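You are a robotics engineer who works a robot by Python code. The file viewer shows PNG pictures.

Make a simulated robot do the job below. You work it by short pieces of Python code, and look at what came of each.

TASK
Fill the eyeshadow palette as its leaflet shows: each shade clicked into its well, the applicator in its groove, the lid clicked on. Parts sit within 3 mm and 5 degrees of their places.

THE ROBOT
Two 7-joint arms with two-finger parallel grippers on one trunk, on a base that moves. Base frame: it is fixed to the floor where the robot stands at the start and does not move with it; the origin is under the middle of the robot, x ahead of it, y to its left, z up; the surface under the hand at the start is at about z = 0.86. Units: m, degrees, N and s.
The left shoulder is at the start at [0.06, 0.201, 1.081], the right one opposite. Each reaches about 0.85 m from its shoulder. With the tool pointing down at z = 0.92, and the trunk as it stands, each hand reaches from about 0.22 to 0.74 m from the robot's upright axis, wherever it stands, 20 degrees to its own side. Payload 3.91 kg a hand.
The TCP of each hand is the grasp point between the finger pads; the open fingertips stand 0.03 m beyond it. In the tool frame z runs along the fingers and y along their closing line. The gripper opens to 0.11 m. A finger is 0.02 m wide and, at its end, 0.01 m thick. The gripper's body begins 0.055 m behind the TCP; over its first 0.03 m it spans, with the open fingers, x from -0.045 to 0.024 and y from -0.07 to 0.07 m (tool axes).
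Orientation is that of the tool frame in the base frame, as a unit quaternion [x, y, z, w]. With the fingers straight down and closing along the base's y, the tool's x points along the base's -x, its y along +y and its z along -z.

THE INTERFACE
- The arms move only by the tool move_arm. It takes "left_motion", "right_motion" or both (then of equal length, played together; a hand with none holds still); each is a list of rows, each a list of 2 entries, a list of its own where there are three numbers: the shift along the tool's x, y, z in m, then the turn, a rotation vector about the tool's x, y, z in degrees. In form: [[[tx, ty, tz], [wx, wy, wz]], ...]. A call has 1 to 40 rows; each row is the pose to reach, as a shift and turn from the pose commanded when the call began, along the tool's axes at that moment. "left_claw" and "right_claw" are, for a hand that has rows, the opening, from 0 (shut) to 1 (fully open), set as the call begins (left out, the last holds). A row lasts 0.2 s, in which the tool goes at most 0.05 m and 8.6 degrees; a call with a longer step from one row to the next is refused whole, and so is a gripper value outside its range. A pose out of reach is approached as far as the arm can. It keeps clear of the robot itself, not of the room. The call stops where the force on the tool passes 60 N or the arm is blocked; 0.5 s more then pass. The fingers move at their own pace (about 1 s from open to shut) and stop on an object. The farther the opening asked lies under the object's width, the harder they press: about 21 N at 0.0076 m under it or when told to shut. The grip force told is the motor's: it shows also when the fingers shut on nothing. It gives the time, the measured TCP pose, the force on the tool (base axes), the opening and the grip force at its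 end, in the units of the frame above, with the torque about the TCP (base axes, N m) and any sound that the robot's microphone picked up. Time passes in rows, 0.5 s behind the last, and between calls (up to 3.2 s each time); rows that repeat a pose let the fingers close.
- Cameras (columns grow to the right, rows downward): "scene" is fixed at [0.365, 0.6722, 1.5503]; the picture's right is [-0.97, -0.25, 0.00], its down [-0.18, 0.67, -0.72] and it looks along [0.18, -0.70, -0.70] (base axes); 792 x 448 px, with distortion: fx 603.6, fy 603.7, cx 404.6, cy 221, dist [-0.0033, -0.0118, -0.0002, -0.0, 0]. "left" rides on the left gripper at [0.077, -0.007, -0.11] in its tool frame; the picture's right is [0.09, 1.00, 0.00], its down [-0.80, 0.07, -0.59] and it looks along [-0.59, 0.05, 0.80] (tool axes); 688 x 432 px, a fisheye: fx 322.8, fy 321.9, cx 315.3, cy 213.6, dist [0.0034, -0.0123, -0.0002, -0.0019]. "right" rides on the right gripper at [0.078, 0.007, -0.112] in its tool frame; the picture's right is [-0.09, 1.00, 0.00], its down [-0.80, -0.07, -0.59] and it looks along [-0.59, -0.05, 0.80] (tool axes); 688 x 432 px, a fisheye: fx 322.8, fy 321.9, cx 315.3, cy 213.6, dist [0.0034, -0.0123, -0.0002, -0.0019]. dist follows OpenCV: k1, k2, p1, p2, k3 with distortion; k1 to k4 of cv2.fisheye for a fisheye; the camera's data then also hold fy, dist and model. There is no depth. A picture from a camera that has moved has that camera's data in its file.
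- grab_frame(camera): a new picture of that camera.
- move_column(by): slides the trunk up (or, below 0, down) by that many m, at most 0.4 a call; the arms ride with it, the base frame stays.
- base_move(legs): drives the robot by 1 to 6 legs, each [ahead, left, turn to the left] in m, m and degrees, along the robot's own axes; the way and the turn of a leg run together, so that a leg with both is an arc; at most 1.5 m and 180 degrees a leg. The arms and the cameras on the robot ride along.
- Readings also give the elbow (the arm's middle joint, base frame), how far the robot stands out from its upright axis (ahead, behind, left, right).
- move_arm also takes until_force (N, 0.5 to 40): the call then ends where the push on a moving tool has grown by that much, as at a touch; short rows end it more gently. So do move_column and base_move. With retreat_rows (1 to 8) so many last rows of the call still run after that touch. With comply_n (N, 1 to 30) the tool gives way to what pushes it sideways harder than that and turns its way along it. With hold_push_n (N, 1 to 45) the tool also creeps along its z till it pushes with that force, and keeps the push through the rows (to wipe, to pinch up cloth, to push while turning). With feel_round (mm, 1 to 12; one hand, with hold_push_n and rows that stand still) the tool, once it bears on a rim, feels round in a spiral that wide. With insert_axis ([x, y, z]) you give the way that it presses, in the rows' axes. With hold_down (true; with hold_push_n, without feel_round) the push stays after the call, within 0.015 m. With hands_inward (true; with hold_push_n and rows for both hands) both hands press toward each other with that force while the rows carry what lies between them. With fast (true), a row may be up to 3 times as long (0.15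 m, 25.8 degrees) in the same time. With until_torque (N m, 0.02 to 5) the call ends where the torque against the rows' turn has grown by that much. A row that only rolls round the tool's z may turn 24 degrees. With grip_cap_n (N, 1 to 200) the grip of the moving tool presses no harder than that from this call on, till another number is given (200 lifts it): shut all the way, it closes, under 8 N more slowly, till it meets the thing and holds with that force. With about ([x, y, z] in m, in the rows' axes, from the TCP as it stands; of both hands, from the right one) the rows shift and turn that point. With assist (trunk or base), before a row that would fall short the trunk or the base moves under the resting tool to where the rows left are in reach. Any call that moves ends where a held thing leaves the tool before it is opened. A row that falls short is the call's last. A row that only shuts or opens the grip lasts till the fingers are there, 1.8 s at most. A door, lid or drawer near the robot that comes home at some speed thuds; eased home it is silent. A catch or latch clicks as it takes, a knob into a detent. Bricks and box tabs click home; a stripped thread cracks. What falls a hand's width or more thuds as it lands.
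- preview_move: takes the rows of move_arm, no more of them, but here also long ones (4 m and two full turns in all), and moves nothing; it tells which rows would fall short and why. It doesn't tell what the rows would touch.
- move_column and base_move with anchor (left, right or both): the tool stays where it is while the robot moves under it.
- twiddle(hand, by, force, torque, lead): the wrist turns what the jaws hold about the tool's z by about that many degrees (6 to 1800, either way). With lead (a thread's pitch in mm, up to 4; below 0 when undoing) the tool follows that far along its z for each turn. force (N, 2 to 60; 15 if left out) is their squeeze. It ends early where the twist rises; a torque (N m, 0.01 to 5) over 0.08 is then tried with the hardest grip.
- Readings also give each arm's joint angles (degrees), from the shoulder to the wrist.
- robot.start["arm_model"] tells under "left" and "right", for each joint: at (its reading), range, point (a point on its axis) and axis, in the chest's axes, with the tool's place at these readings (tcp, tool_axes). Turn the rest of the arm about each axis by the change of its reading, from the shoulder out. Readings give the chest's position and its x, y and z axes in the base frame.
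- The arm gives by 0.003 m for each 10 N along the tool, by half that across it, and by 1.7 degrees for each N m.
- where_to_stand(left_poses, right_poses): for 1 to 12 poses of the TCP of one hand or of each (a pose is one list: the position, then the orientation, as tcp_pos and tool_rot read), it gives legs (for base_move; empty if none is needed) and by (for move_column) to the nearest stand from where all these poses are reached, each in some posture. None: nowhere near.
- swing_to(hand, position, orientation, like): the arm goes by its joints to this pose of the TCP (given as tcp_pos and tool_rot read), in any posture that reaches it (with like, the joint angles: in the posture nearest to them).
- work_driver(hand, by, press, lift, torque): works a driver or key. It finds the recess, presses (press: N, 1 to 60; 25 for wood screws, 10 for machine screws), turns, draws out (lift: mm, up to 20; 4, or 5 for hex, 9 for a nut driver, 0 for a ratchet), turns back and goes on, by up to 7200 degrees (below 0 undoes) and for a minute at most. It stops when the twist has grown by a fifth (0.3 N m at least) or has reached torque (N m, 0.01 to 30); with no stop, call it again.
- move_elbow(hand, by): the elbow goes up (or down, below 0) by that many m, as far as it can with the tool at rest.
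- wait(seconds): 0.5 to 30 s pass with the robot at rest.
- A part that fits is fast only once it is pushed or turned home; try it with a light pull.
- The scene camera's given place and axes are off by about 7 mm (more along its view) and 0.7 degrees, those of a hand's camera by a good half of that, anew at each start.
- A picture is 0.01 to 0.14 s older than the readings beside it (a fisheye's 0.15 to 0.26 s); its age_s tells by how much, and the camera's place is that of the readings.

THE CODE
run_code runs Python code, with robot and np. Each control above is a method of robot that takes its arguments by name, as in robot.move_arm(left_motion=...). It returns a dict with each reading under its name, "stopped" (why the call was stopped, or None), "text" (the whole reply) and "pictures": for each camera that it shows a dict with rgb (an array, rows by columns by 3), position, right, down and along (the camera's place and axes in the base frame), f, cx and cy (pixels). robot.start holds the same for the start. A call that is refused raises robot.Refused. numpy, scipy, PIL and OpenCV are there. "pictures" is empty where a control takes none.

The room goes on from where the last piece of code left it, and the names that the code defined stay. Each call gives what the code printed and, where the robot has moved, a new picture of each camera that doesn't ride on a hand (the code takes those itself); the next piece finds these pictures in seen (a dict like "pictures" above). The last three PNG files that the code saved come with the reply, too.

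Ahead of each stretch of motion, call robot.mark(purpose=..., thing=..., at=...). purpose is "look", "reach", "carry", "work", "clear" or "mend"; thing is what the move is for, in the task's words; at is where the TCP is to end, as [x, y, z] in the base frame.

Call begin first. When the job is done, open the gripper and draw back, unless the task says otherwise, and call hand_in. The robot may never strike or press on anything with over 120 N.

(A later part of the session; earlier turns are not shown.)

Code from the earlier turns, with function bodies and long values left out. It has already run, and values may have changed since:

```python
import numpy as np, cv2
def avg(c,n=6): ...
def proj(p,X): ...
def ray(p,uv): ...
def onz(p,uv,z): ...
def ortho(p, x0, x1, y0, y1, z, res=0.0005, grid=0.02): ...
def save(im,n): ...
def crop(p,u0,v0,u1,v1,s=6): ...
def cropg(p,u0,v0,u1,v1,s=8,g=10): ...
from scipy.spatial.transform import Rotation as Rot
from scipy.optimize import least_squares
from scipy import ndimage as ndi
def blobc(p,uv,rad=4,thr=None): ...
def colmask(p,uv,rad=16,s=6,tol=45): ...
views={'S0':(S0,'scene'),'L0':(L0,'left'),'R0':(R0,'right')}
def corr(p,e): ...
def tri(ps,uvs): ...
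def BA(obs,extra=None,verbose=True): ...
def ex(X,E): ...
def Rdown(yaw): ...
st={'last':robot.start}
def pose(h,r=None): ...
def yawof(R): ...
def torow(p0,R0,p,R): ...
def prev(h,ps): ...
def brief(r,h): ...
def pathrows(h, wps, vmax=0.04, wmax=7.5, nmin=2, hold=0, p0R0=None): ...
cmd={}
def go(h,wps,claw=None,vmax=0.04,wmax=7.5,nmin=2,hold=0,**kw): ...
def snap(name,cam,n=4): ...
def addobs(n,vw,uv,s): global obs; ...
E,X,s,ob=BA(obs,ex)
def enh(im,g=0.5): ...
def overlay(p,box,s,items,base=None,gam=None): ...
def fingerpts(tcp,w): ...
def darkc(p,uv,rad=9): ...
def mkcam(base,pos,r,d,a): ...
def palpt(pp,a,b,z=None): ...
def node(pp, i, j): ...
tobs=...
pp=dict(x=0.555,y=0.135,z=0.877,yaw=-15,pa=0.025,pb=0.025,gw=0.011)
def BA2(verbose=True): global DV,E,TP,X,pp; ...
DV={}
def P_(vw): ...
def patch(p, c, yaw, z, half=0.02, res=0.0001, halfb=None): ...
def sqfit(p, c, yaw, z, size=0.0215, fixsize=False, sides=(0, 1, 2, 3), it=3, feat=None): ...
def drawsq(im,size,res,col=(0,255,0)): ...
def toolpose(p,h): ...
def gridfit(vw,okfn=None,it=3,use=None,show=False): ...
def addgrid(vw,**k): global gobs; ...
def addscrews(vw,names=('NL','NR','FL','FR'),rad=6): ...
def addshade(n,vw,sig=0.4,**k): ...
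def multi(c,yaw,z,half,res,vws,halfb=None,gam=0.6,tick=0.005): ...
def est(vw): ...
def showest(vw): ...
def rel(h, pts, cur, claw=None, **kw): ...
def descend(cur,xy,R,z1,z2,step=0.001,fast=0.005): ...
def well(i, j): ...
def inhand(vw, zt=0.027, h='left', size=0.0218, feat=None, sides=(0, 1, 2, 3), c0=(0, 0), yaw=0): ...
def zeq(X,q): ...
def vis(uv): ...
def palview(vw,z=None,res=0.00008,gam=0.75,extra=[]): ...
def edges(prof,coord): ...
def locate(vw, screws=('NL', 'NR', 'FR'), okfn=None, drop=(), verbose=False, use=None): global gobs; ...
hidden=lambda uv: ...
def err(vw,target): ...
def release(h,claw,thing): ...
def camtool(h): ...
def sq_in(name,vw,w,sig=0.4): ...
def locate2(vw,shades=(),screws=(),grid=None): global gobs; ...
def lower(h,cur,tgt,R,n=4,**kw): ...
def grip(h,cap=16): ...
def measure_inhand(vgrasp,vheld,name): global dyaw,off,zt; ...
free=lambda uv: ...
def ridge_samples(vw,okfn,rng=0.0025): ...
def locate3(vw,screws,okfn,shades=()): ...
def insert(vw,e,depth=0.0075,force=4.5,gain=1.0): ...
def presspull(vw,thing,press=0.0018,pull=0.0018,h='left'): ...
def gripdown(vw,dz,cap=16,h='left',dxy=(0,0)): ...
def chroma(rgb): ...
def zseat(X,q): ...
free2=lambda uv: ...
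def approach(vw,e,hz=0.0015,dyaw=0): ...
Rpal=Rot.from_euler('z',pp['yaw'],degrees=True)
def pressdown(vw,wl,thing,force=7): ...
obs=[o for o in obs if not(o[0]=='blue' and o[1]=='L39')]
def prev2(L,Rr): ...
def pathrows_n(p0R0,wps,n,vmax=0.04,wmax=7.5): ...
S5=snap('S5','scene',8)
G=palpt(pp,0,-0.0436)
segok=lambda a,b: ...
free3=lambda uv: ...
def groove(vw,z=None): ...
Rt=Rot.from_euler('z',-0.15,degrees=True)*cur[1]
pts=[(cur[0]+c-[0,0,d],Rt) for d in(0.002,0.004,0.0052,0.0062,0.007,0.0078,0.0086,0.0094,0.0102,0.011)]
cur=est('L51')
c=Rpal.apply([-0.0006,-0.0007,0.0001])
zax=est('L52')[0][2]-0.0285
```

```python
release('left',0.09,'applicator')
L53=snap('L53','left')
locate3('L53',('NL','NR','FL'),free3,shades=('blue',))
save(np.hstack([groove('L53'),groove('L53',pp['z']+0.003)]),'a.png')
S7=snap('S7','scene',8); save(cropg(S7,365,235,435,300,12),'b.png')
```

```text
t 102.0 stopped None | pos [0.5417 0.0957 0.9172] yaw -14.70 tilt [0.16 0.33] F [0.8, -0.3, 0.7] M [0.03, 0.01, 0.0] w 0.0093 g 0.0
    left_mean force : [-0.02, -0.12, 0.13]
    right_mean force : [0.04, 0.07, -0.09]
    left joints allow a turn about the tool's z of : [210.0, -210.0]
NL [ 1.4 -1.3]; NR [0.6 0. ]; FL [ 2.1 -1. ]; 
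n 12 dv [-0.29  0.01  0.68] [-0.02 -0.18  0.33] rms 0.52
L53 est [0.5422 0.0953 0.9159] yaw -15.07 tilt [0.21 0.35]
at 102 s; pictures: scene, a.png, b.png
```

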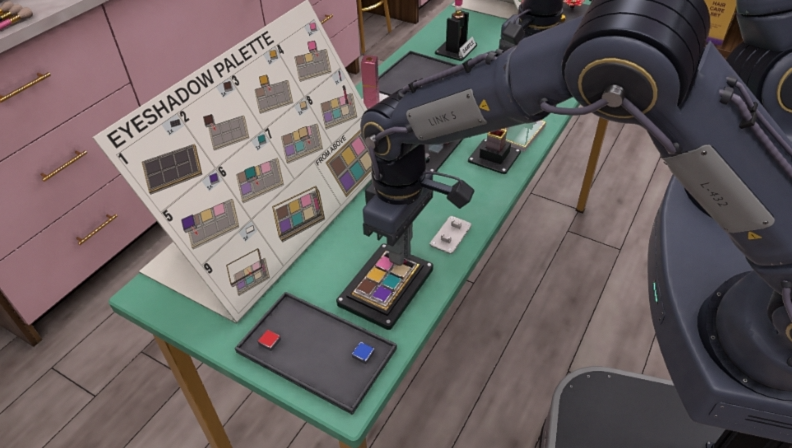

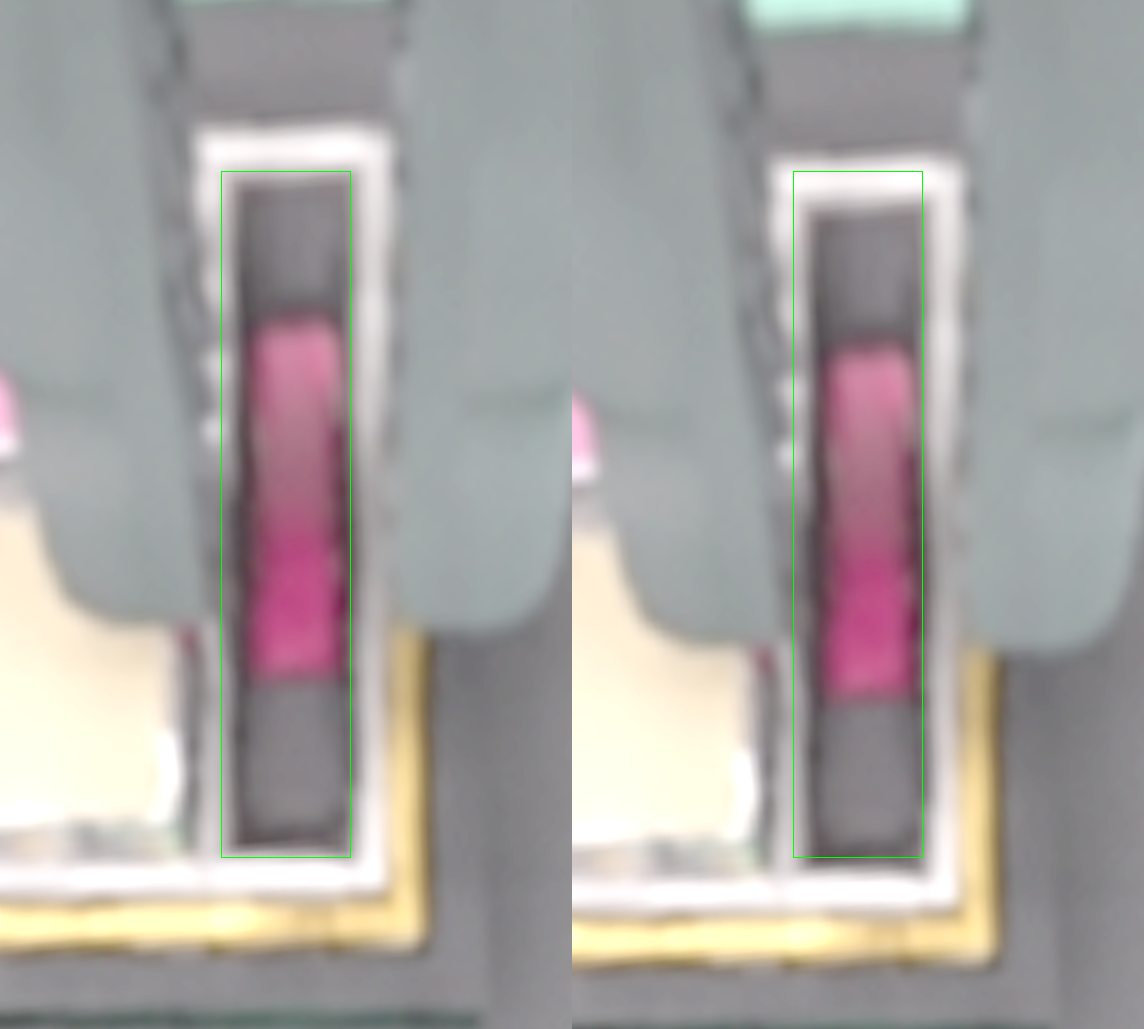

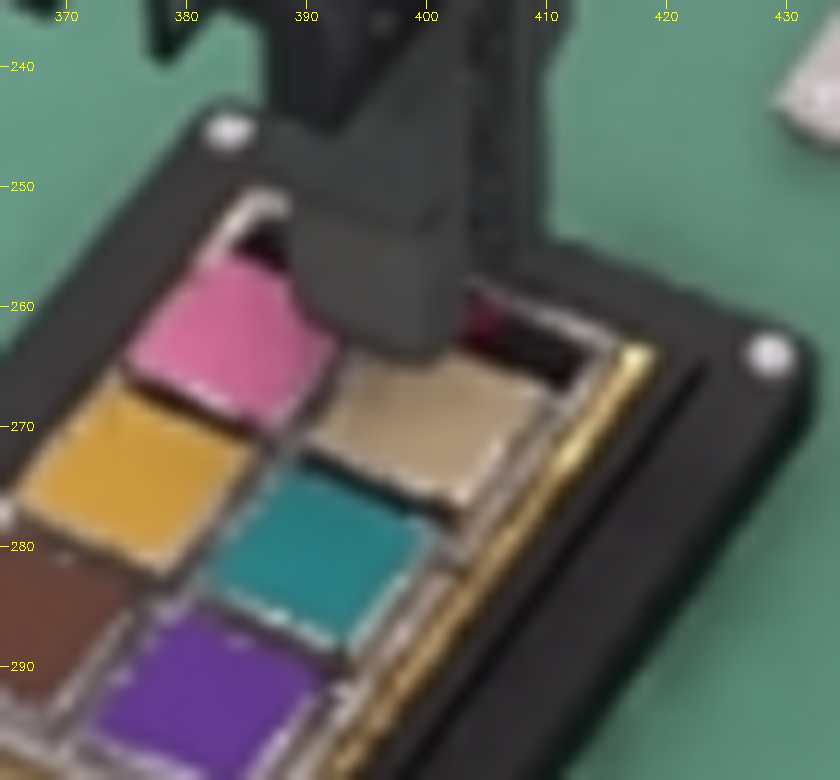

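```python
cur=est('L53'); tg=G+Rpal.apply([0,-0.0048,0])
robot.mark(purpose='work',thing='applicator',at=[round(tg[0],4),round(tg[1],4),0.914])
z0=cur[0][2]
pts=[(np.r_[cur[0][:2]+(tg[:2]-cur[0][:2])*f,z0+dz],cur[1]) for f,dz in[(0.3,0.001),(0.8,0.001),(1,0.0005),(1,-0.0005),(1,-0.0017),(1,-0.003),(1,-0.0043),(1,-0.0056),(1,-0.007),(1,-0.0084)]]
r=rel('left',pts,cur,claw=0.005,until_force=5)
L54=snap('L54','left')
locate3('L54',('NL','NR','FL'),free3,shades=('blue',))
save(np.hstack([groove('L53'),groove('L54')]),'a.png')
```

```text
t 104.3 stopped stopped in row 9 (left hand): the force on the tool changed by as much as was asked; the commanded pose now lies on the row's line, as far along as the tool got | pos [0.5417 0.0939 0.9142] yaw -14.95 tilt [-0.18  0.37] F [-0.3, 0.2, 0.7] M [0.01, -0.01, 0.01] w 0.0 g 16.8
    left joints allow a turn about the tool's z of : [210.0, -210.0]
    stopped in row 9 (left hand) : the force on the tool changed by as much as was asked; the commanded pose now lies on the row's line, as far along as the tool got
NL [1.4 1.2]; NR [-0.8  0.6]; FL [0.8 1.6]; 
n 14 dv [ 0.26 -0.93  1.66] [ 0.02 -0.03 -0.05] rms 0.37
L54 est [0.542  0.0938 0.9131] yaw -14.92 tilt [-0.15  0.33]
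at 104 s; pictures: scene, a.png
```

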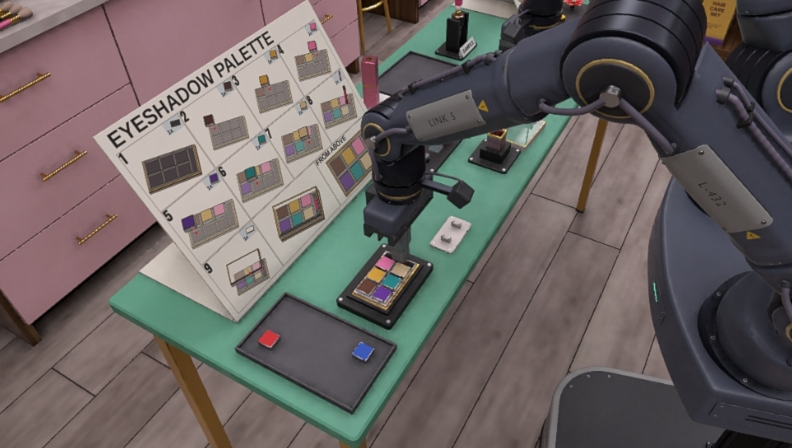

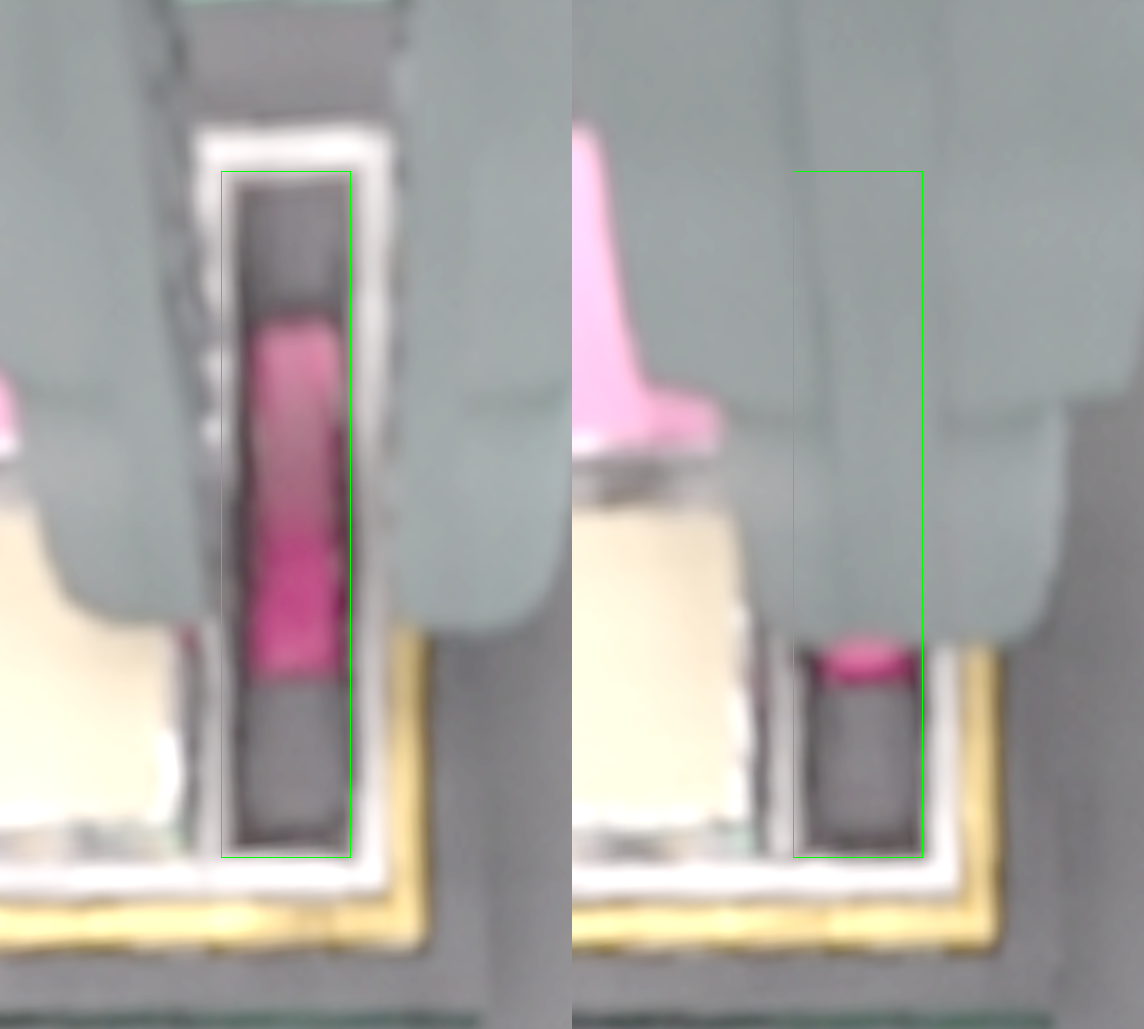

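```python
R3=snap('R3','right',6)
save(cropg(R3,225,40,445,250,6),'a.png')
save(cropg(S5,395,85,560,190,8),'b.png')
save(enh(np.hstack([cropg(R3,215,160,275,230,10),cropg(R3,380,145,440,215,10)]),0.8),'c.png')
```

```text
at 104 s; pictures: a.png, b.png, c.png
```

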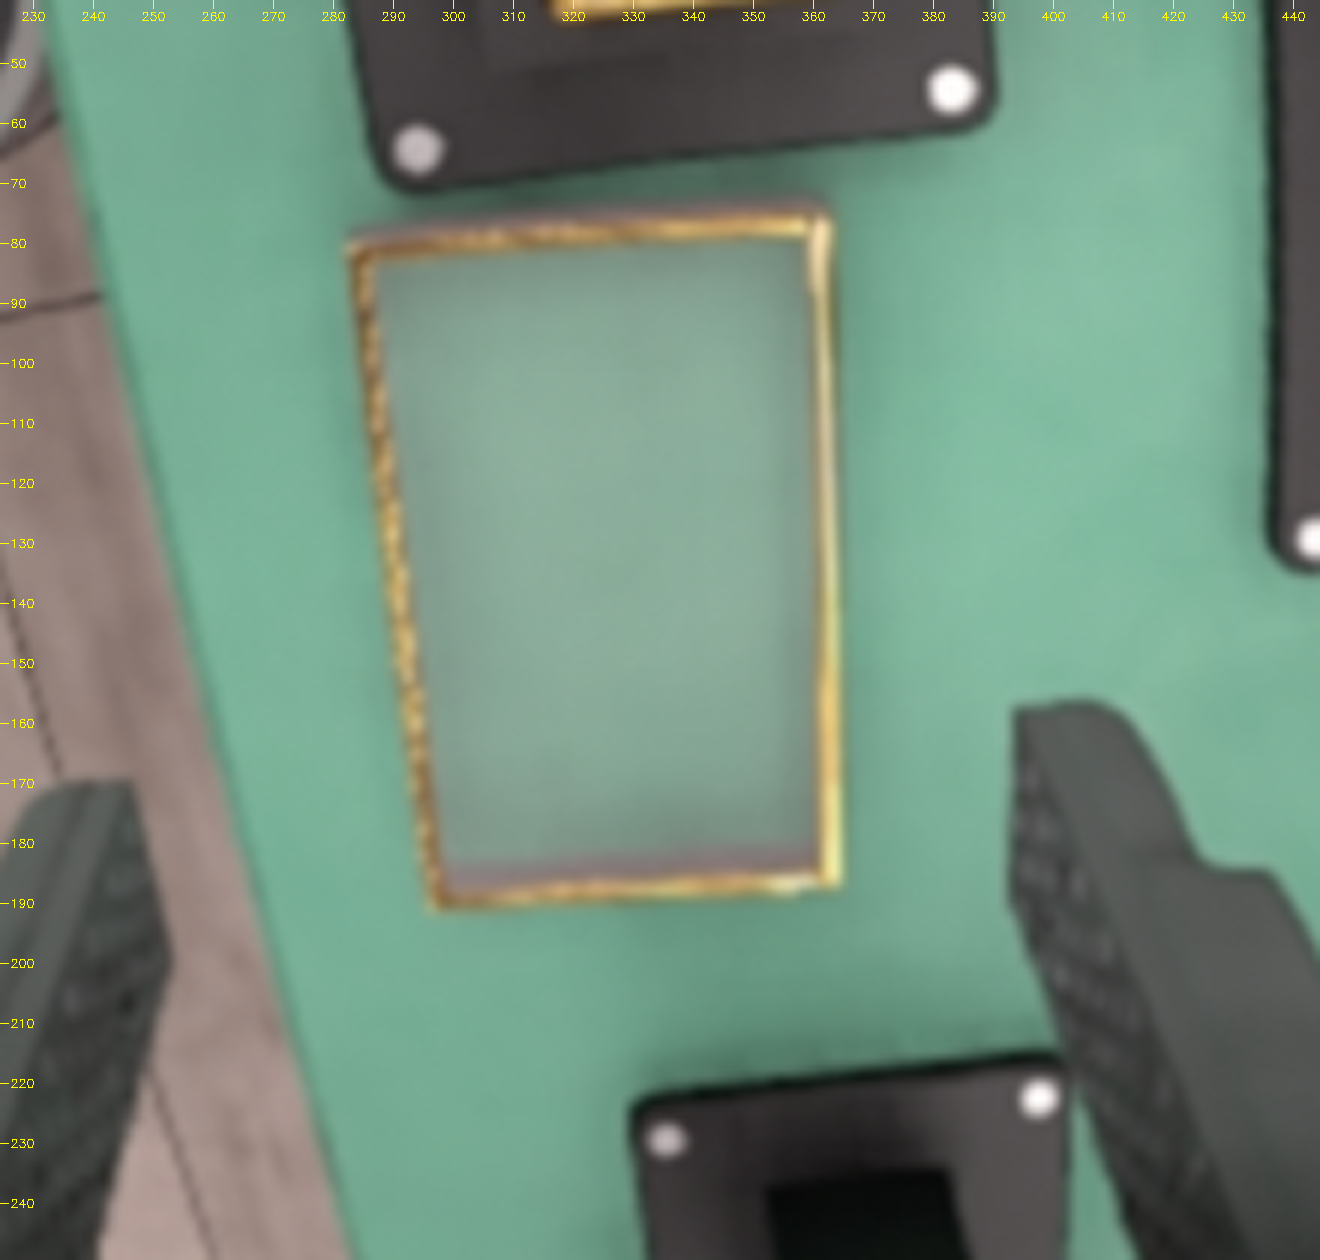

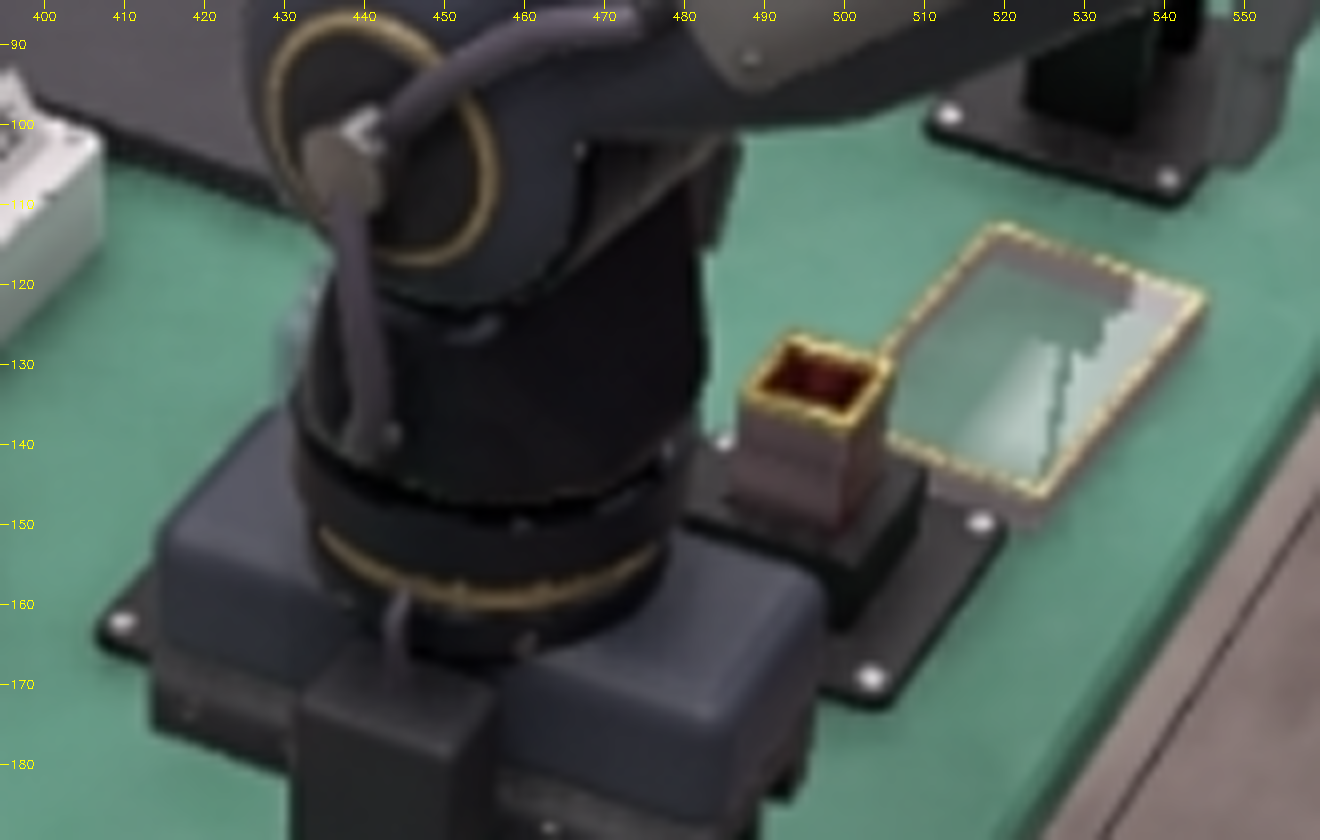

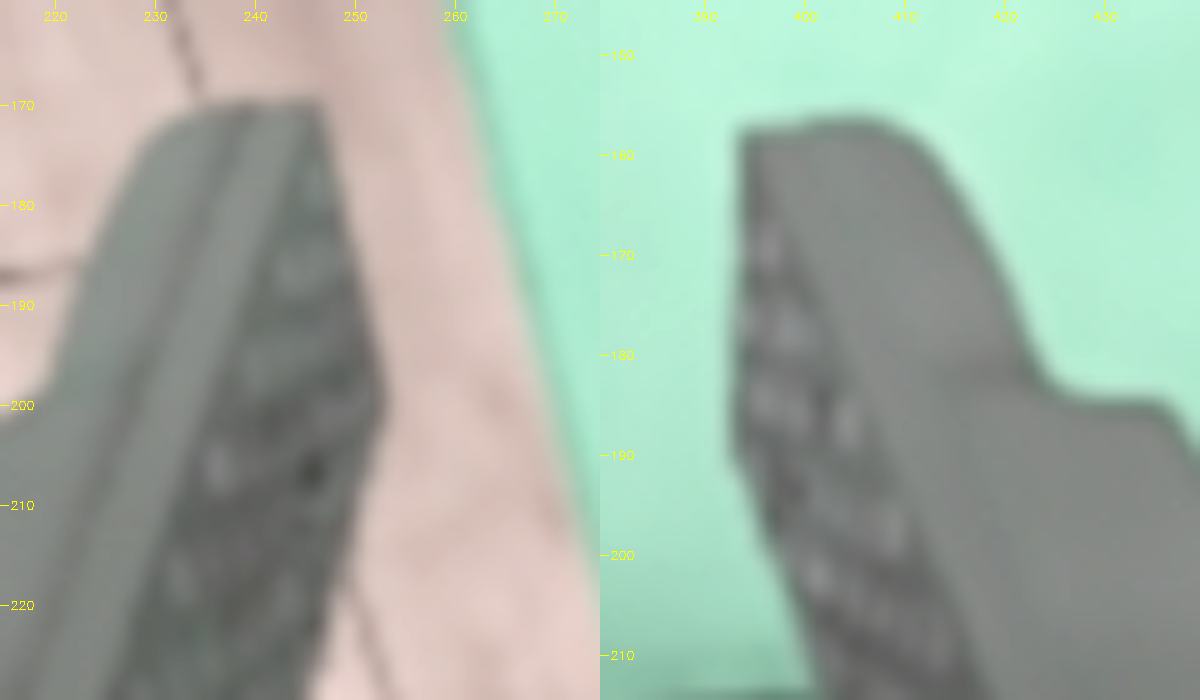

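```python
tobs+=[('right',-1,1,0.0749,(246.6,169.6)),('right',-1,-1,0.0749,(253.4,200)),('right',1,1,0.0749,(393.2,157.3)),('right',1,-1,0.0749,(392.5,189.5))]
S8=snap('S8','scene',6)
def addb(n,vw,uv,rad): addobs(n,vw,blobc(views[vw][0],uv,rad),0.3)
for vw in('R2','R3'):
    addb('lipNR',vw,(294,64.3),6); addb('lipFR',vw,(383,54.3),6); addb('bdNL',vw,(335.4,229.5),5); addb('bdFL',vw,(397.5,222.4),5); addb('pfNR',vw,(444,129),5)
addb('bdNL','R1',(92.6,128.6),3); addb('bdFL','R1',(98.3,163.6),3); addb('pfNR','R1',(150.4,191.8),3)
addb('bdNL','S5',(540.5,106.8),3); addb('bdFL','S5',(513.2,98.8),3); addb('pfNR','S2',(477,116),3); addobs('lipFR','S5',(485,139.8),0.7)
addb('NL','R1',(497.7,184.6),3) if False else None
for n,uv3,uv1,uvs in[('lidNL',(284.4,81.2),(176.5,120.8),(524.3,146)),('lidFL',(361,77.2),(175.7,157.5),None),('lidFR',(363.1,186.1),(119,149),(519,113)),('lidNR',(297.5,189.8),(117.3,113.7),(544.5,121.5))]:
    addobs(n,'R3',uv3,0.4); addobs(n,'R2',uv3,0.4); addobs(n,'R1',uv1,0.5)
    if uvs: addobs(n,'S5',uvs,0.5)
def zlid(X,q):
    z=np.array([X[k][2] for k in('lidNL','lidFL','lidFR','lidNR')]); z2=np.array([X[k][2] for k in('lipNL','lipFL','lipNR','lipFR')])
    return np.r_[(z-z.mean())/0.0001,(z2-z2.mean())/0.0001]
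zobs=[zeq,zseat,zlid]
# keep only well-observed left views in the big fit
keep={'S0','S1','S2','S4','S5','L0','L1','L2','L3','L6','L7','L8','L10','L11','L17','L23','L24','L30','L31','R0','R1','R2','R3'}
obs_all=list(obs); obs=[o for o in obs if o[1] in keep]; DV_old=dict(DV); pp_old=dict(pp); X_old=dict(X); E_old=dict(E)
s=BA2()
for v in('R0','R1','R2','R3'): showest(v)
lc=np.array([X[k] for k in('lidNL','lidFL','lidFR','lidNR')]); LC=lc.mean(0); dd=(lc[0]+lc[1]-lc[2]-lc[3]); lyaw=np.degrees(np.arctan2(dd[1],dd[0]))-90; print(LC,lyaw,np.linalg.norm(dd)/2,np.linalg.norm(lc[1]+lc[2]-lc[0]-lc[3])/2)
save(multi(LC,lyaw,LC[2],0.04,0.00016,['R3','S5'],halfb=0.06,gam=None),'a.png')
```

```text
scene [-5.4  0.7  9.5] [-0.34 -0.73  0.48] sd [2.4 2.4 1.7] [0.14 0.14 0.13]
left [  3.1   2.3 -11.3] [ 0.16 -0.16 -0.13] sd [0.2 0.4 0.7] [0.08 0.06 0.06]
right [-2.9 -3.2 -8.5] [-0.02 -0.02  0.22] sd [0.2 0.4 0.7] [0.1  0.08 0.08]
{'x': (np.float64(0.5546), np.float64(0.0002)), 'y': (np.float64(0.1388), np.float64(0.0002)), 'z': (np.float64(0.8802), np.float64(0.0007)), 'yaw': (np.float64(-14.7183), np.float64(0.081)), 'pa': (np.float64(0.0253), np.float64(0.0001)), 'pb': (np.float64(0.0252), np.float64(0.0001)), 'gw': (np.float64(0.0117), np.float64(0.0001))}
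tool [ 0.0096  0.0301  0.0008  0.0235 -0.0641  0.0252  0.0459]
FL [0.6061 0.18   0.8713] [0.2 0.2 0.7]
FR [0.5758 0.0662 0.8713] [0.3 0.3 0.7]
NL [0.5306 0.2002 0.8714] [0.2 0.2 0.7]
NR [0.5005 0.0862 0.8714] [0.3 0.3 0.7]
Sbrown [0.5733 0.16   0.885 ] [0.3 0.3 0.8]
Sgold [0.5668 0.1355 0.885 ] [0.3 0.3 0.8]
Spink [0.5603 0.1111 0.885 ] [0.3 0.3 0.8]
app [0.4835 0.0064 0.8747] [0.8 0.8 1.5]
bdFL [ 0.4386 -0.3924  0.8653] [0.5 1.5 1.8]
bdNL [ 0.3823 -0.3782  0.8647] [0.5 1.1 1.5]
blue [0.549  0.2548 0.8721] [0.3 0.3 0.8]
blue_0 [0.5497 0.2563 0.8721] [0.3 0.3 0.8]
brown_0 [0.615  0.2918 0.8721] [0.3 0.3 0.8]
cream [0.6464 0.2832 0.8721] [0.3 0.3 0.8]
cream_0 [0.6476 0.284  0.8721] [0.4 0.3 0.8]
gold [0.5903 0.2388 0.8721] [0.3 0.3 0.8]
gold_0 [0.5908 0.24   0.8721] [0.3 0.3 0.8]
lidFL [ 0.4489 -0.2536  0.8689] [0.4 0.5 1.3]
lidFR [ 0.4208 -0.3403  0.8689] [0.4 0.8 1.3]
lidNL [ 0.398  -0.236   0.8689] [0.4 0.5 1.3]
lidNR [ 0.3693 -0.3228  0.8689] [0.5 0.8 1.3]
lipFL [ 0.4861 -0.1831  0.8655] [0.5 0.6 1.1]
lipFR [ 0.4698 -0.2437  0.8655] [0.4 0.5 1.1]
lipNL [ 0.4251 -0.1668  0.8655] [0.5 0.6 1.1]
lipNR [ 0.4089 -0.2278  0.8655] [0.4 0.5 1.1]
pfNR [ 0.4988 -0.3156  0.8659] [0.6 0.9 1.6]
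pink [0.5669 0.2894 0.8721] [0.3 0.3 0.8]
pink_0 [0.5677 0.2909 0.8721] [0.3 0.3 0.8]
purple [0.6367 0.2291 0.8721] [0.3 0.2 0.8]
red [0.6762 0.2673 0.8721] [0.4 0.3 0.8]
red_0 [0.6772 0.268  0.8721] [0.6 0.6 0.8]
teal [0.6685 0.216  0.8721] [0.3 0.3 0.8]
L0 [-0.1  0.1 -0. ] [-0.   -0.02 -0.04]
R0 [ 0.  -0.2  0. ] [ 0.03 -0.01 -0.02]
L1 [ 1.3 -0.5  0.5] [0.05 0.17 0.03]
L2 [0.2 0.  0.2] [-0.02  0.06 -0.  ]
L3 [ 0.  -0.7  0.2] [ 0.03  0.05 -0.02]
L6 [-0.1  0.7 -0.4] [-0.04  0.   -0.02]
L7 [ 0.2  0.8 -0.7] [-0.07 -0.   -0.03]
L8 [-0.4 -1.   0.7] [ 0.06 -0.01  0.03]
L9 [-0.1 -0.2  0.4] [ 0.02 -0.    0.02]
L10 [-0.  -1.   0.6] [ 0.05 -0.01  0.03]
L11 [-0.8  1.1 -0.8] [-0.05 -0.11 -0.  ]
L17 [ 0.3 -0.7  1.6] [ 0.02  0.06 -0.  ]
L23 [-0.3  0.3 -1.4] [ 0.01  0.   -0.23]
L24 [-0.5  0.5 -0.5] [-0.04 -0.11  0.07]
L30 [-0.8 -0.1 -1.5] [ 0.05 -0.14 -0.01]
L31 [ 1.2  0.1 -0.1] [-0.    0.02  0.04]
R1 [0.2 0.1 0.1] [-0.02  0.06  0.01]
R2 [-0.1  0.1  0. ] [-0.03 -0.01  0.01]
R3 [0.1 0.  0.1] [-0.    0.    0.01]
rms pts 0.44 grid 0.27 tips [ 0.3 -0.3 -0.5  0.9 -0.3  1.8  0.2  0.2  0.6 -0.3 -0.9  0.1 -0.6  0.3
 -0.1 -0.2  0.2 -0.5  0.4  0.3 -0.3 -0.8] scr [ 0.2  0.   0.5  0.1 -0.1 -0.4 -0.3  0.  -0.3 -0.1 -0.1  0.   0.5  0.1
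  0.2  0.2]
R0 est [ 0.3737 -0.0546  1.1222] yaw -0.02 tilt [-0.01 -0.09]
R1 est [ 0.3734 -0.0549  1.122 ] yaw 0.07 tilt [-0.06  0.04]
R2 est [ 0.4081 -0.2773  0.9791] yaw -107.44 tilt [-0.22  0.22]
R3 est [ 0.408  -0.2771  0.9792] yaw -107.42 tilt [-0.21  0.22]
[ 0.40924452 -0.28819296  0.86891664] -18.127682078075793 0.09122494206860902 0.05417546691123717
at 104 s; pictures: a.png
```

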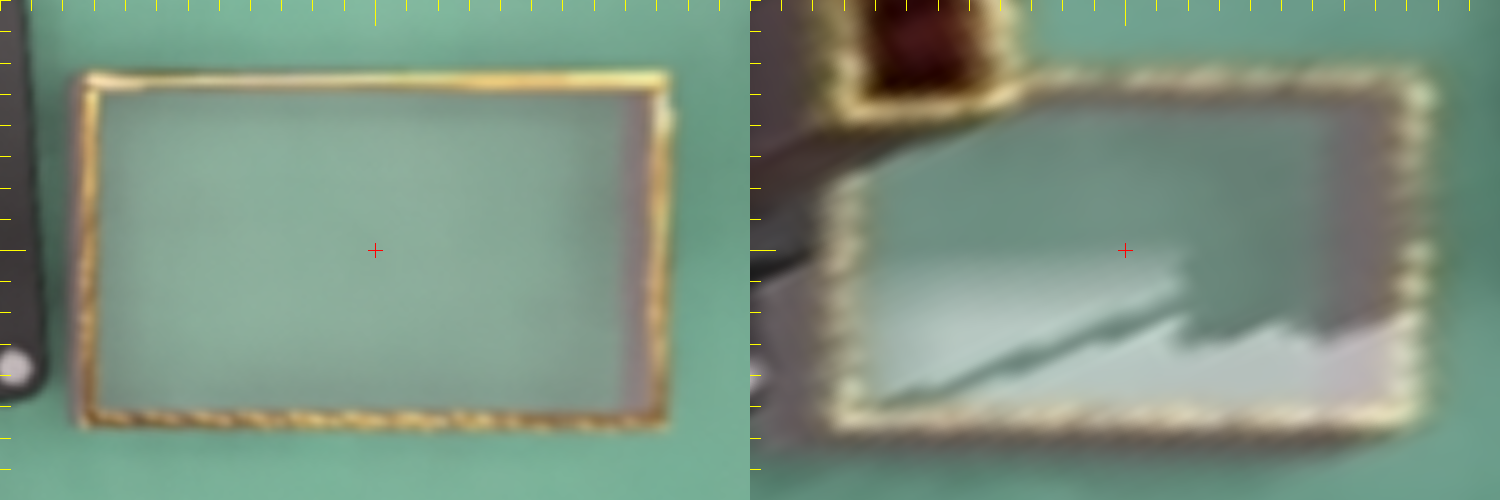

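```python
robot.mark(purpose='reach',thing='lid',at=[0.4092,-0.2882,0.895])
c0=camtool('left'); p0=c0[0]
Lr=pathrows_n(c0,[(p0+[-0.001,0.001,0.03],-15),((0.47,0.2,1.0),-8),((0.38,0.32,1.06),0)],12)
Rr=pathrows_n(est('R3'),[((LC[0],LC[1]+0.001,0.935),lyaw-90),((LC[0],LC[1],0.915),lyaw-90)],12)
Lr.append(Lr[-1]);Rr.append(Rr[-1])
print(robot.preview_move(left_motion=Lr,right_motion=Rr)['text'])
```

```text
every row is in reach
at 104 s; pictures: scene
```

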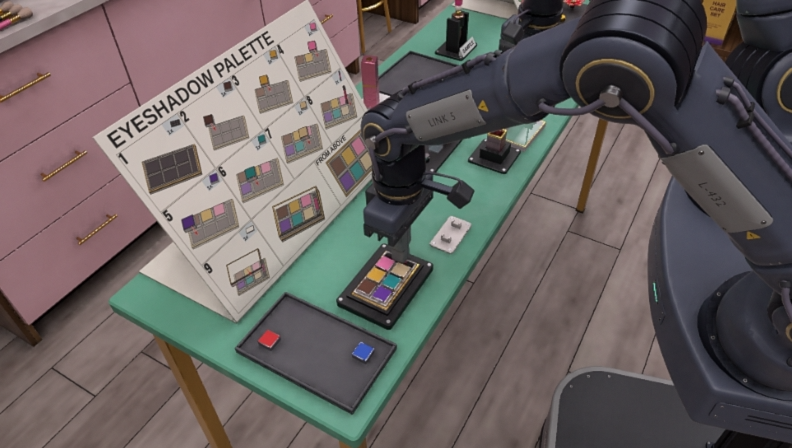

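```python
r=robot.move_arm(left_motion=Lr,right_motion=Rr); st['last']=r; cmd.clear(); brief(r,'left'); brief(r,'right')
R4=snap('R4','right'); L55=snap('L55','left'); S9=snap('S9','scene',8)
save(cv2.resize(R4['rgb'],None,fx=2,fy=2,interpolation=cv2.INTER_CUBIC),'b.png')
save(np.hstack([cropg(S9,330,235,440,335,7),cv2.resize(cropg(L55,90,150,230,277,5),(770,700))]),'a.png')
```

```text
t 107.6 stopped None | pos [0.3803 0.3214 1.0571] yaw -0.23 tilt [ 0.11 -0.11] F [-0.8, -0.3, 0.3] M [-0.02, -0.02, 0.0] w 0.0 g 16.1
    left joints allow a turn about the tool's z of : [170.0, -170.0]
    right joints allow a turn about the tool's z of : [130.0, -310.0]
t 107.6 stopped None | pos [ 0.4098 -0.2883  0.9155] yaw -107.98 tilt [ 0.13 -0.19] F [0.7, -0.2, 0.8] M [-0.02, 0.0, 0.0] w 0.0749 g 0.1
    left joints allow a turn about the tool's z of : [170.0, -170.0]
    right joints allow a turn about the tool's z of : [130.0, -310.0]
at 108 s; pictures: scene, b.png, a.png
```

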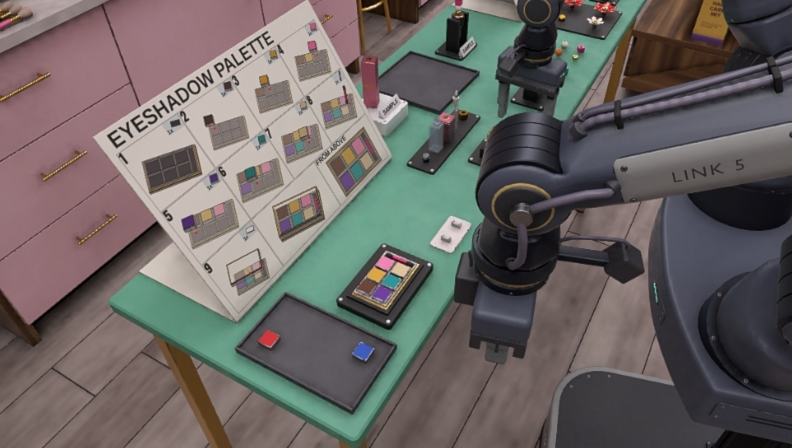

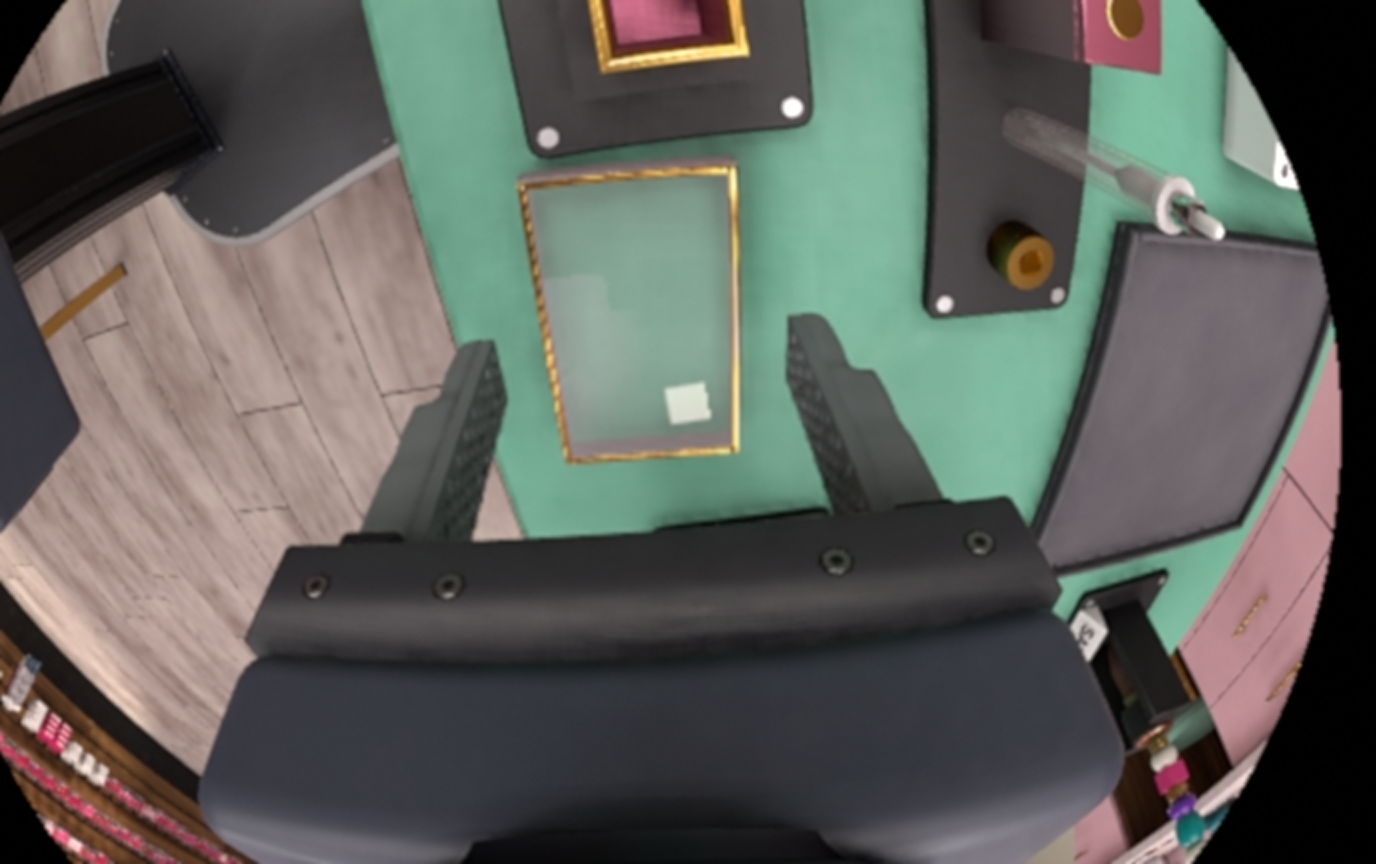

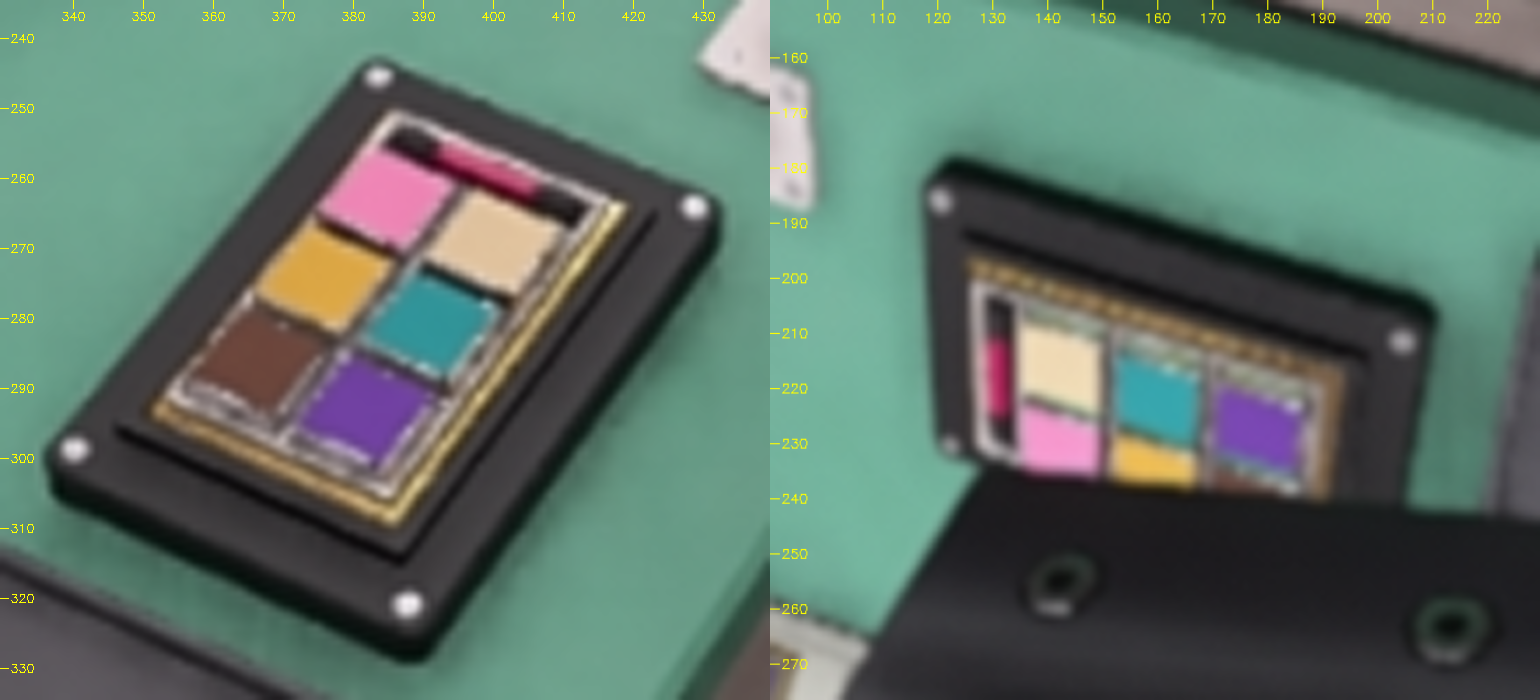

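```python
def goldf(a): return a[...,0]-a[...,2]
def rectfit(p,c,yaw,z,W=0.0542,L=0.0912,fix=False,okfn=None,it=3,feat=goldf,rng=0.003,sides=(0,1,2,3)):
    c=np.array(c[:2],float); img=feat(p['rgb'].astype(np.float32))
    for k in range(it):
        A=[];b=[]
        for sd in sides:
            th=np.radians(yaw+90*sd); n=np.array([np.cos(th),np.sin(th)]); t=np.array([-n[1],n[0]])
            half,ext=(W/2,L/2) if sd%2==0 else (L/2,W/2)
            for u in np.arange(-ext+0.005,ext-0.004,0.003):
                m=c+half*n+u*t
                if okfn and not okfn(sd,u,proj(p,np.r_[m,z])): continue
                d=np.arange(-rng,rng,0.00005); prof=0
                for du in(-0.001,0,0.001):
                    pts=m+np.outer(d,n)+du*t; uv=proj(p,np.c_[pts,np.full(len(d),z)])
                    prof=prof+ndi.map_coordinates(img,[uv[:,1],uv[:,0]],order=1)/3
                lo=max(prof[:10].mean(),prof[-10:].mean()); w=np.clip(prof-(lo+prof.max())/2,0,None)
                if prof.max()-lo<15: continue
                A.append([n[0],n[1],-u,0.5*(sd%2==0),0.5*(sd%2==1)]); b.append((w*d).sum()/w.sum())
        A=np.array(A);b=np.array(b)
        if fix: A=A[:,:3]
        w=np.ones(len(b))
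        for _ in range(6):
            x=np.linalg.lstsq(A*w[:,None],b*w,rcond=None)[0]; e=b-A@x; w=1/np.sqrt(1+(e/0.00015)**2)
        c+=x[:2]; yaw+=np.degrees(x[2])
        if not fix: W+=x[3];L+=x[4]
    return c,yaw,W,L,np.median(np.abs(e)),len(b)
def addlid(vw,sig=0.3,**k):
    z=X['lidNL'][2]; f=rectfit(P_(vw),LC,lyaw,z,**k); print(vw,f)
    q=dict(x=f[0][0],y=f[0][1],z=z,yaw=f[1])
    for n,(sa,sb) in dict(lidNL=(-1,1),lidFL=(1,1),lidFR=(1,-1),lidNR=(-1,-1)).items(): addobs(n,vw,proj(P_(vw),palpt(q,sa*f[2]/2,sb*f[3]/2)),sig)
    return f
for v in('R2','R3','R4'): addlid(v)
addlid('R1',0.5)
addb('lipNR','R4',(273.5,68.7),7); addb('lipFR','R4',(396,53.3),7); addb('pfNR','R4',(472,151.5),6)
s=BA2(False)
print(E['right'],pp)
for v in('R3','R4'): showest(v)
lc=np.array([X[k] for k in('lidNL','lidFL','lidFR','lidNR')]); LC=lc.mean(0); dd=(lc[0]+lc[1]-lc[2]-lc[3]); lyaw=np.degrees(np.arctan2(dd[1],dd[0]))-90; print(LC,lyaw,np.linalg.norm(dd)/2,np.linalg.norm(lc[1]+lc[2]-lc[0]-lc[3])/2,X['lipNR'])
save(multi(LC,lyaw,LC[2],0.036,0.00008,['R4'],halfb=0.058,gam=0.8),'a.png')
```

```text
R2 (array([ 0.40911791, -0.28783276]), np.float64(-18.2406532816452), np.float64(0.054232242369319054), np.float64(0.09114160861914394), np.float64(7.239884128742917e-05), 88)
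R3 (array([ 0.40913611, -0.28792406]), np.float64(-18.32614372893136), np.float64(0.05419764518683528), np.float64(0.09113632254739139), np.float64(6.959470862341845e-05), 88)
R4 (array([ 0.4079924 , -0.28932767]), np.float64(-18.554790736310984), np.float64(0.05461628337785518), np.float64(0.09193075553053381), np.float64(5.0172895942027647e-05), 88)
R1 (array([ 0.40922082, -0.28766531]), np.float64(-18.28191074463313), np.float64(0.05400468214212839), np.float64(0.09090536588007254), np.float64(4.7325390156275626e-05), 81)
[-0.00288538 -0.00328799 -0.00869153 -0.00057527 -0.00090186  0.00382732] {'x': np.float64(0.5545158078011452), 'y': np.float64(0.13870358323896684), 'z': np.float64(0.8803291303836555), 'yaw': np.float64(-14.71801388553942), 'pa': np.float64(0.0252955148935159), 'pb': np.float64(0.02525977696676107), 'gw': np.float64(0.011689790841117513)}
R3 est [ 0.4078 -0.2772  0.9794] yaw -107.45 tilt [-0.23  0.19]
R4 est [ 0.4091 -0.2877  0.9161] yaw -107.95 tilt [ 0.27 -0.05]
[ 0.40893675 -0.28765216  0.87020648] -18.406013636135953 0.09082642634930016 0.054003053401982144 [ 0.40871713 -0.22781858  0.86606683]
at 108 s; pictures: a.png
```

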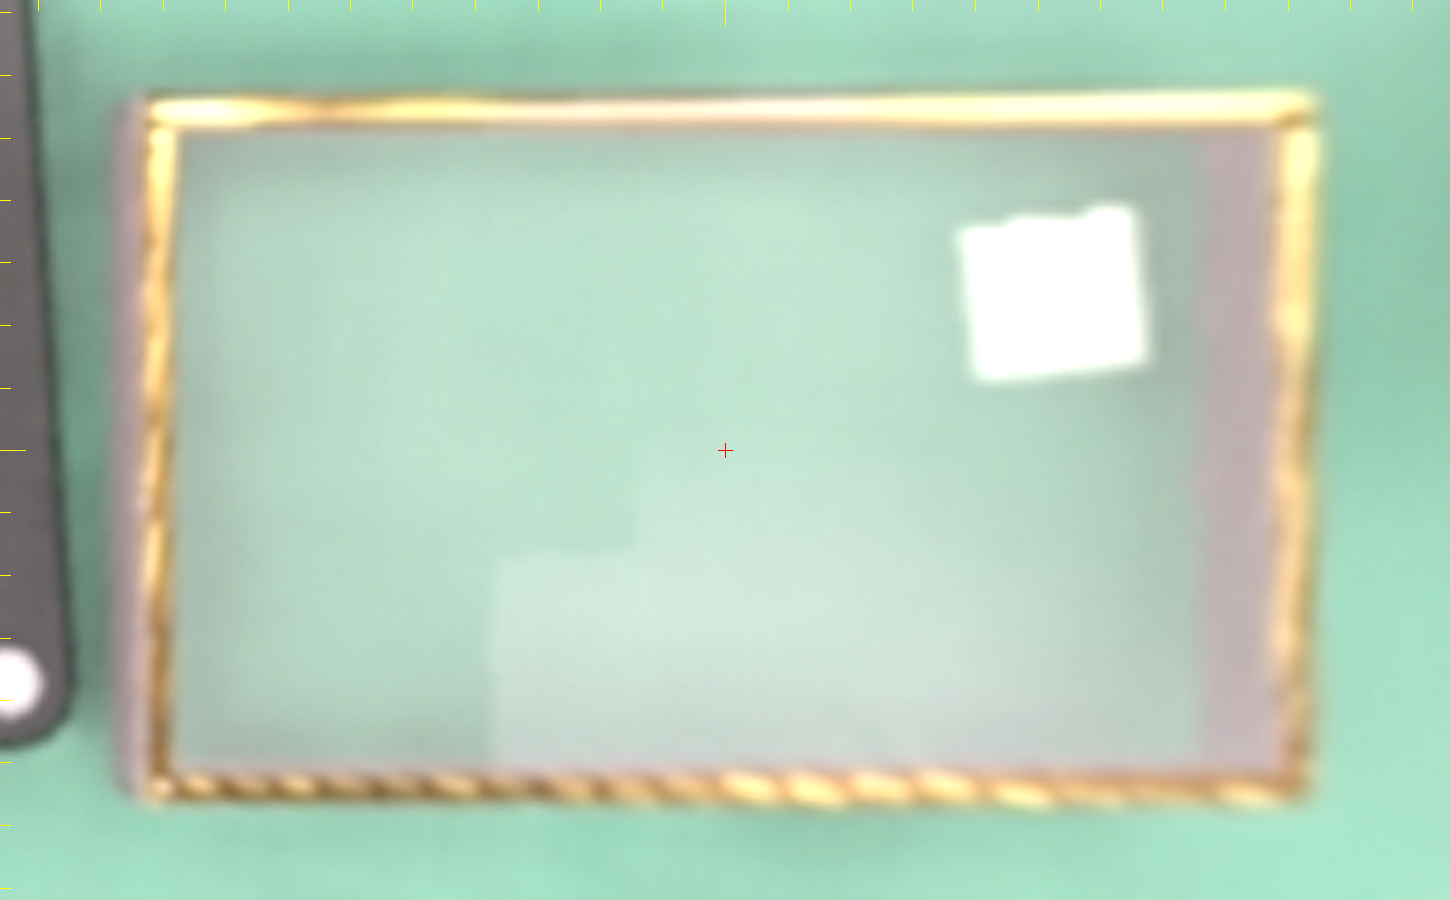

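```python
cur=est('R4'); tg=np.r_[LC[:2],0.8957]; Rt=Rdown(lyaw-90)
pts=[(cur[0]+(tg-cur[0])*np.array([min(1,1.6*f),min(1,1.6*f),f]),Rt) for f in(0.35,0.7,0.93,1)]
r=rel('right',pts,cur)
assert abs(r['right_contact_force'][2])<2.5
r=grip('right',cap=18)
R5=snap('R5','right')
addb('lipNR','R5',proj(P_('R5'),X['lipNR']),8); addb('lipFR','R5',proj(P_('R5'),X['lipFR']),8); addb('pfNR','R5',proj(P_('R5'),X['pfNR']),7)
def locpts(vw):
    p,h=views[vw]
    def res(d):
        q=corr(p,E[h]+d); r=[(proj(q,X[o[0]])-o[2])/o[3] for o in obs if o[1]==vw and o[0] in X]
        return np.concatenate(r+[d/np.array([.0007]*3+[np.radians(.1)]*3)])
    s=least_squares(res,np.zeros(6),x_scale=0.001,loss='soft_l1',f_scale=1.5); DV[vw]=s.x
    print('dv',(s.x[:3]*1000).round(2),np.degrees(s.x[3:]).round(2),'rms',np.sqrt(np.mean(s.fun[:-6]**2)).round(2)); return showest(vw)
locpts('R5')
save(cv2.resize(R5['rgb'],None,fx=2,fy=2,interpolation=cv2.INTER_CUBIC),'b.png')
```

```text
t 108.9 stopped None | pos [ 0.4084 -0.2892  0.8951] yaw -108.48 tilt [ 0.16 -0.03] F [1.0, 0.7, -0.3] M [-0.01, 0.02, 0.01] w 0.0749 g 0.1
    right joints allow a turn about the tool's z of : [130.0, -320.0]
t 110.0 stopped None | pos [ 0.4086 -0.2909  0.8957] yaw -108.39 tilt [-0.12 -0.23] F [0.0, -0.5, 2.8] M [0.0, -0.05, 0.01] w 0.057 g 16.3
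    left_mean force : [0.25, 0.08, 0.07]
    right_mean force : [-0.46, -0.24, 1.27]
    right joints allow a turn about the tool's z of : [130.0, -320.0]
dv [-0.01  0.01 -1.92] [ 0.01  0.04 -0.02] rms 0.25
R5 est [ 0.4091 -0.2895  0.8955] yaw -108.44 tilt [-0.1  -0.26]
at 110 s; pictures: scene, b.png
```

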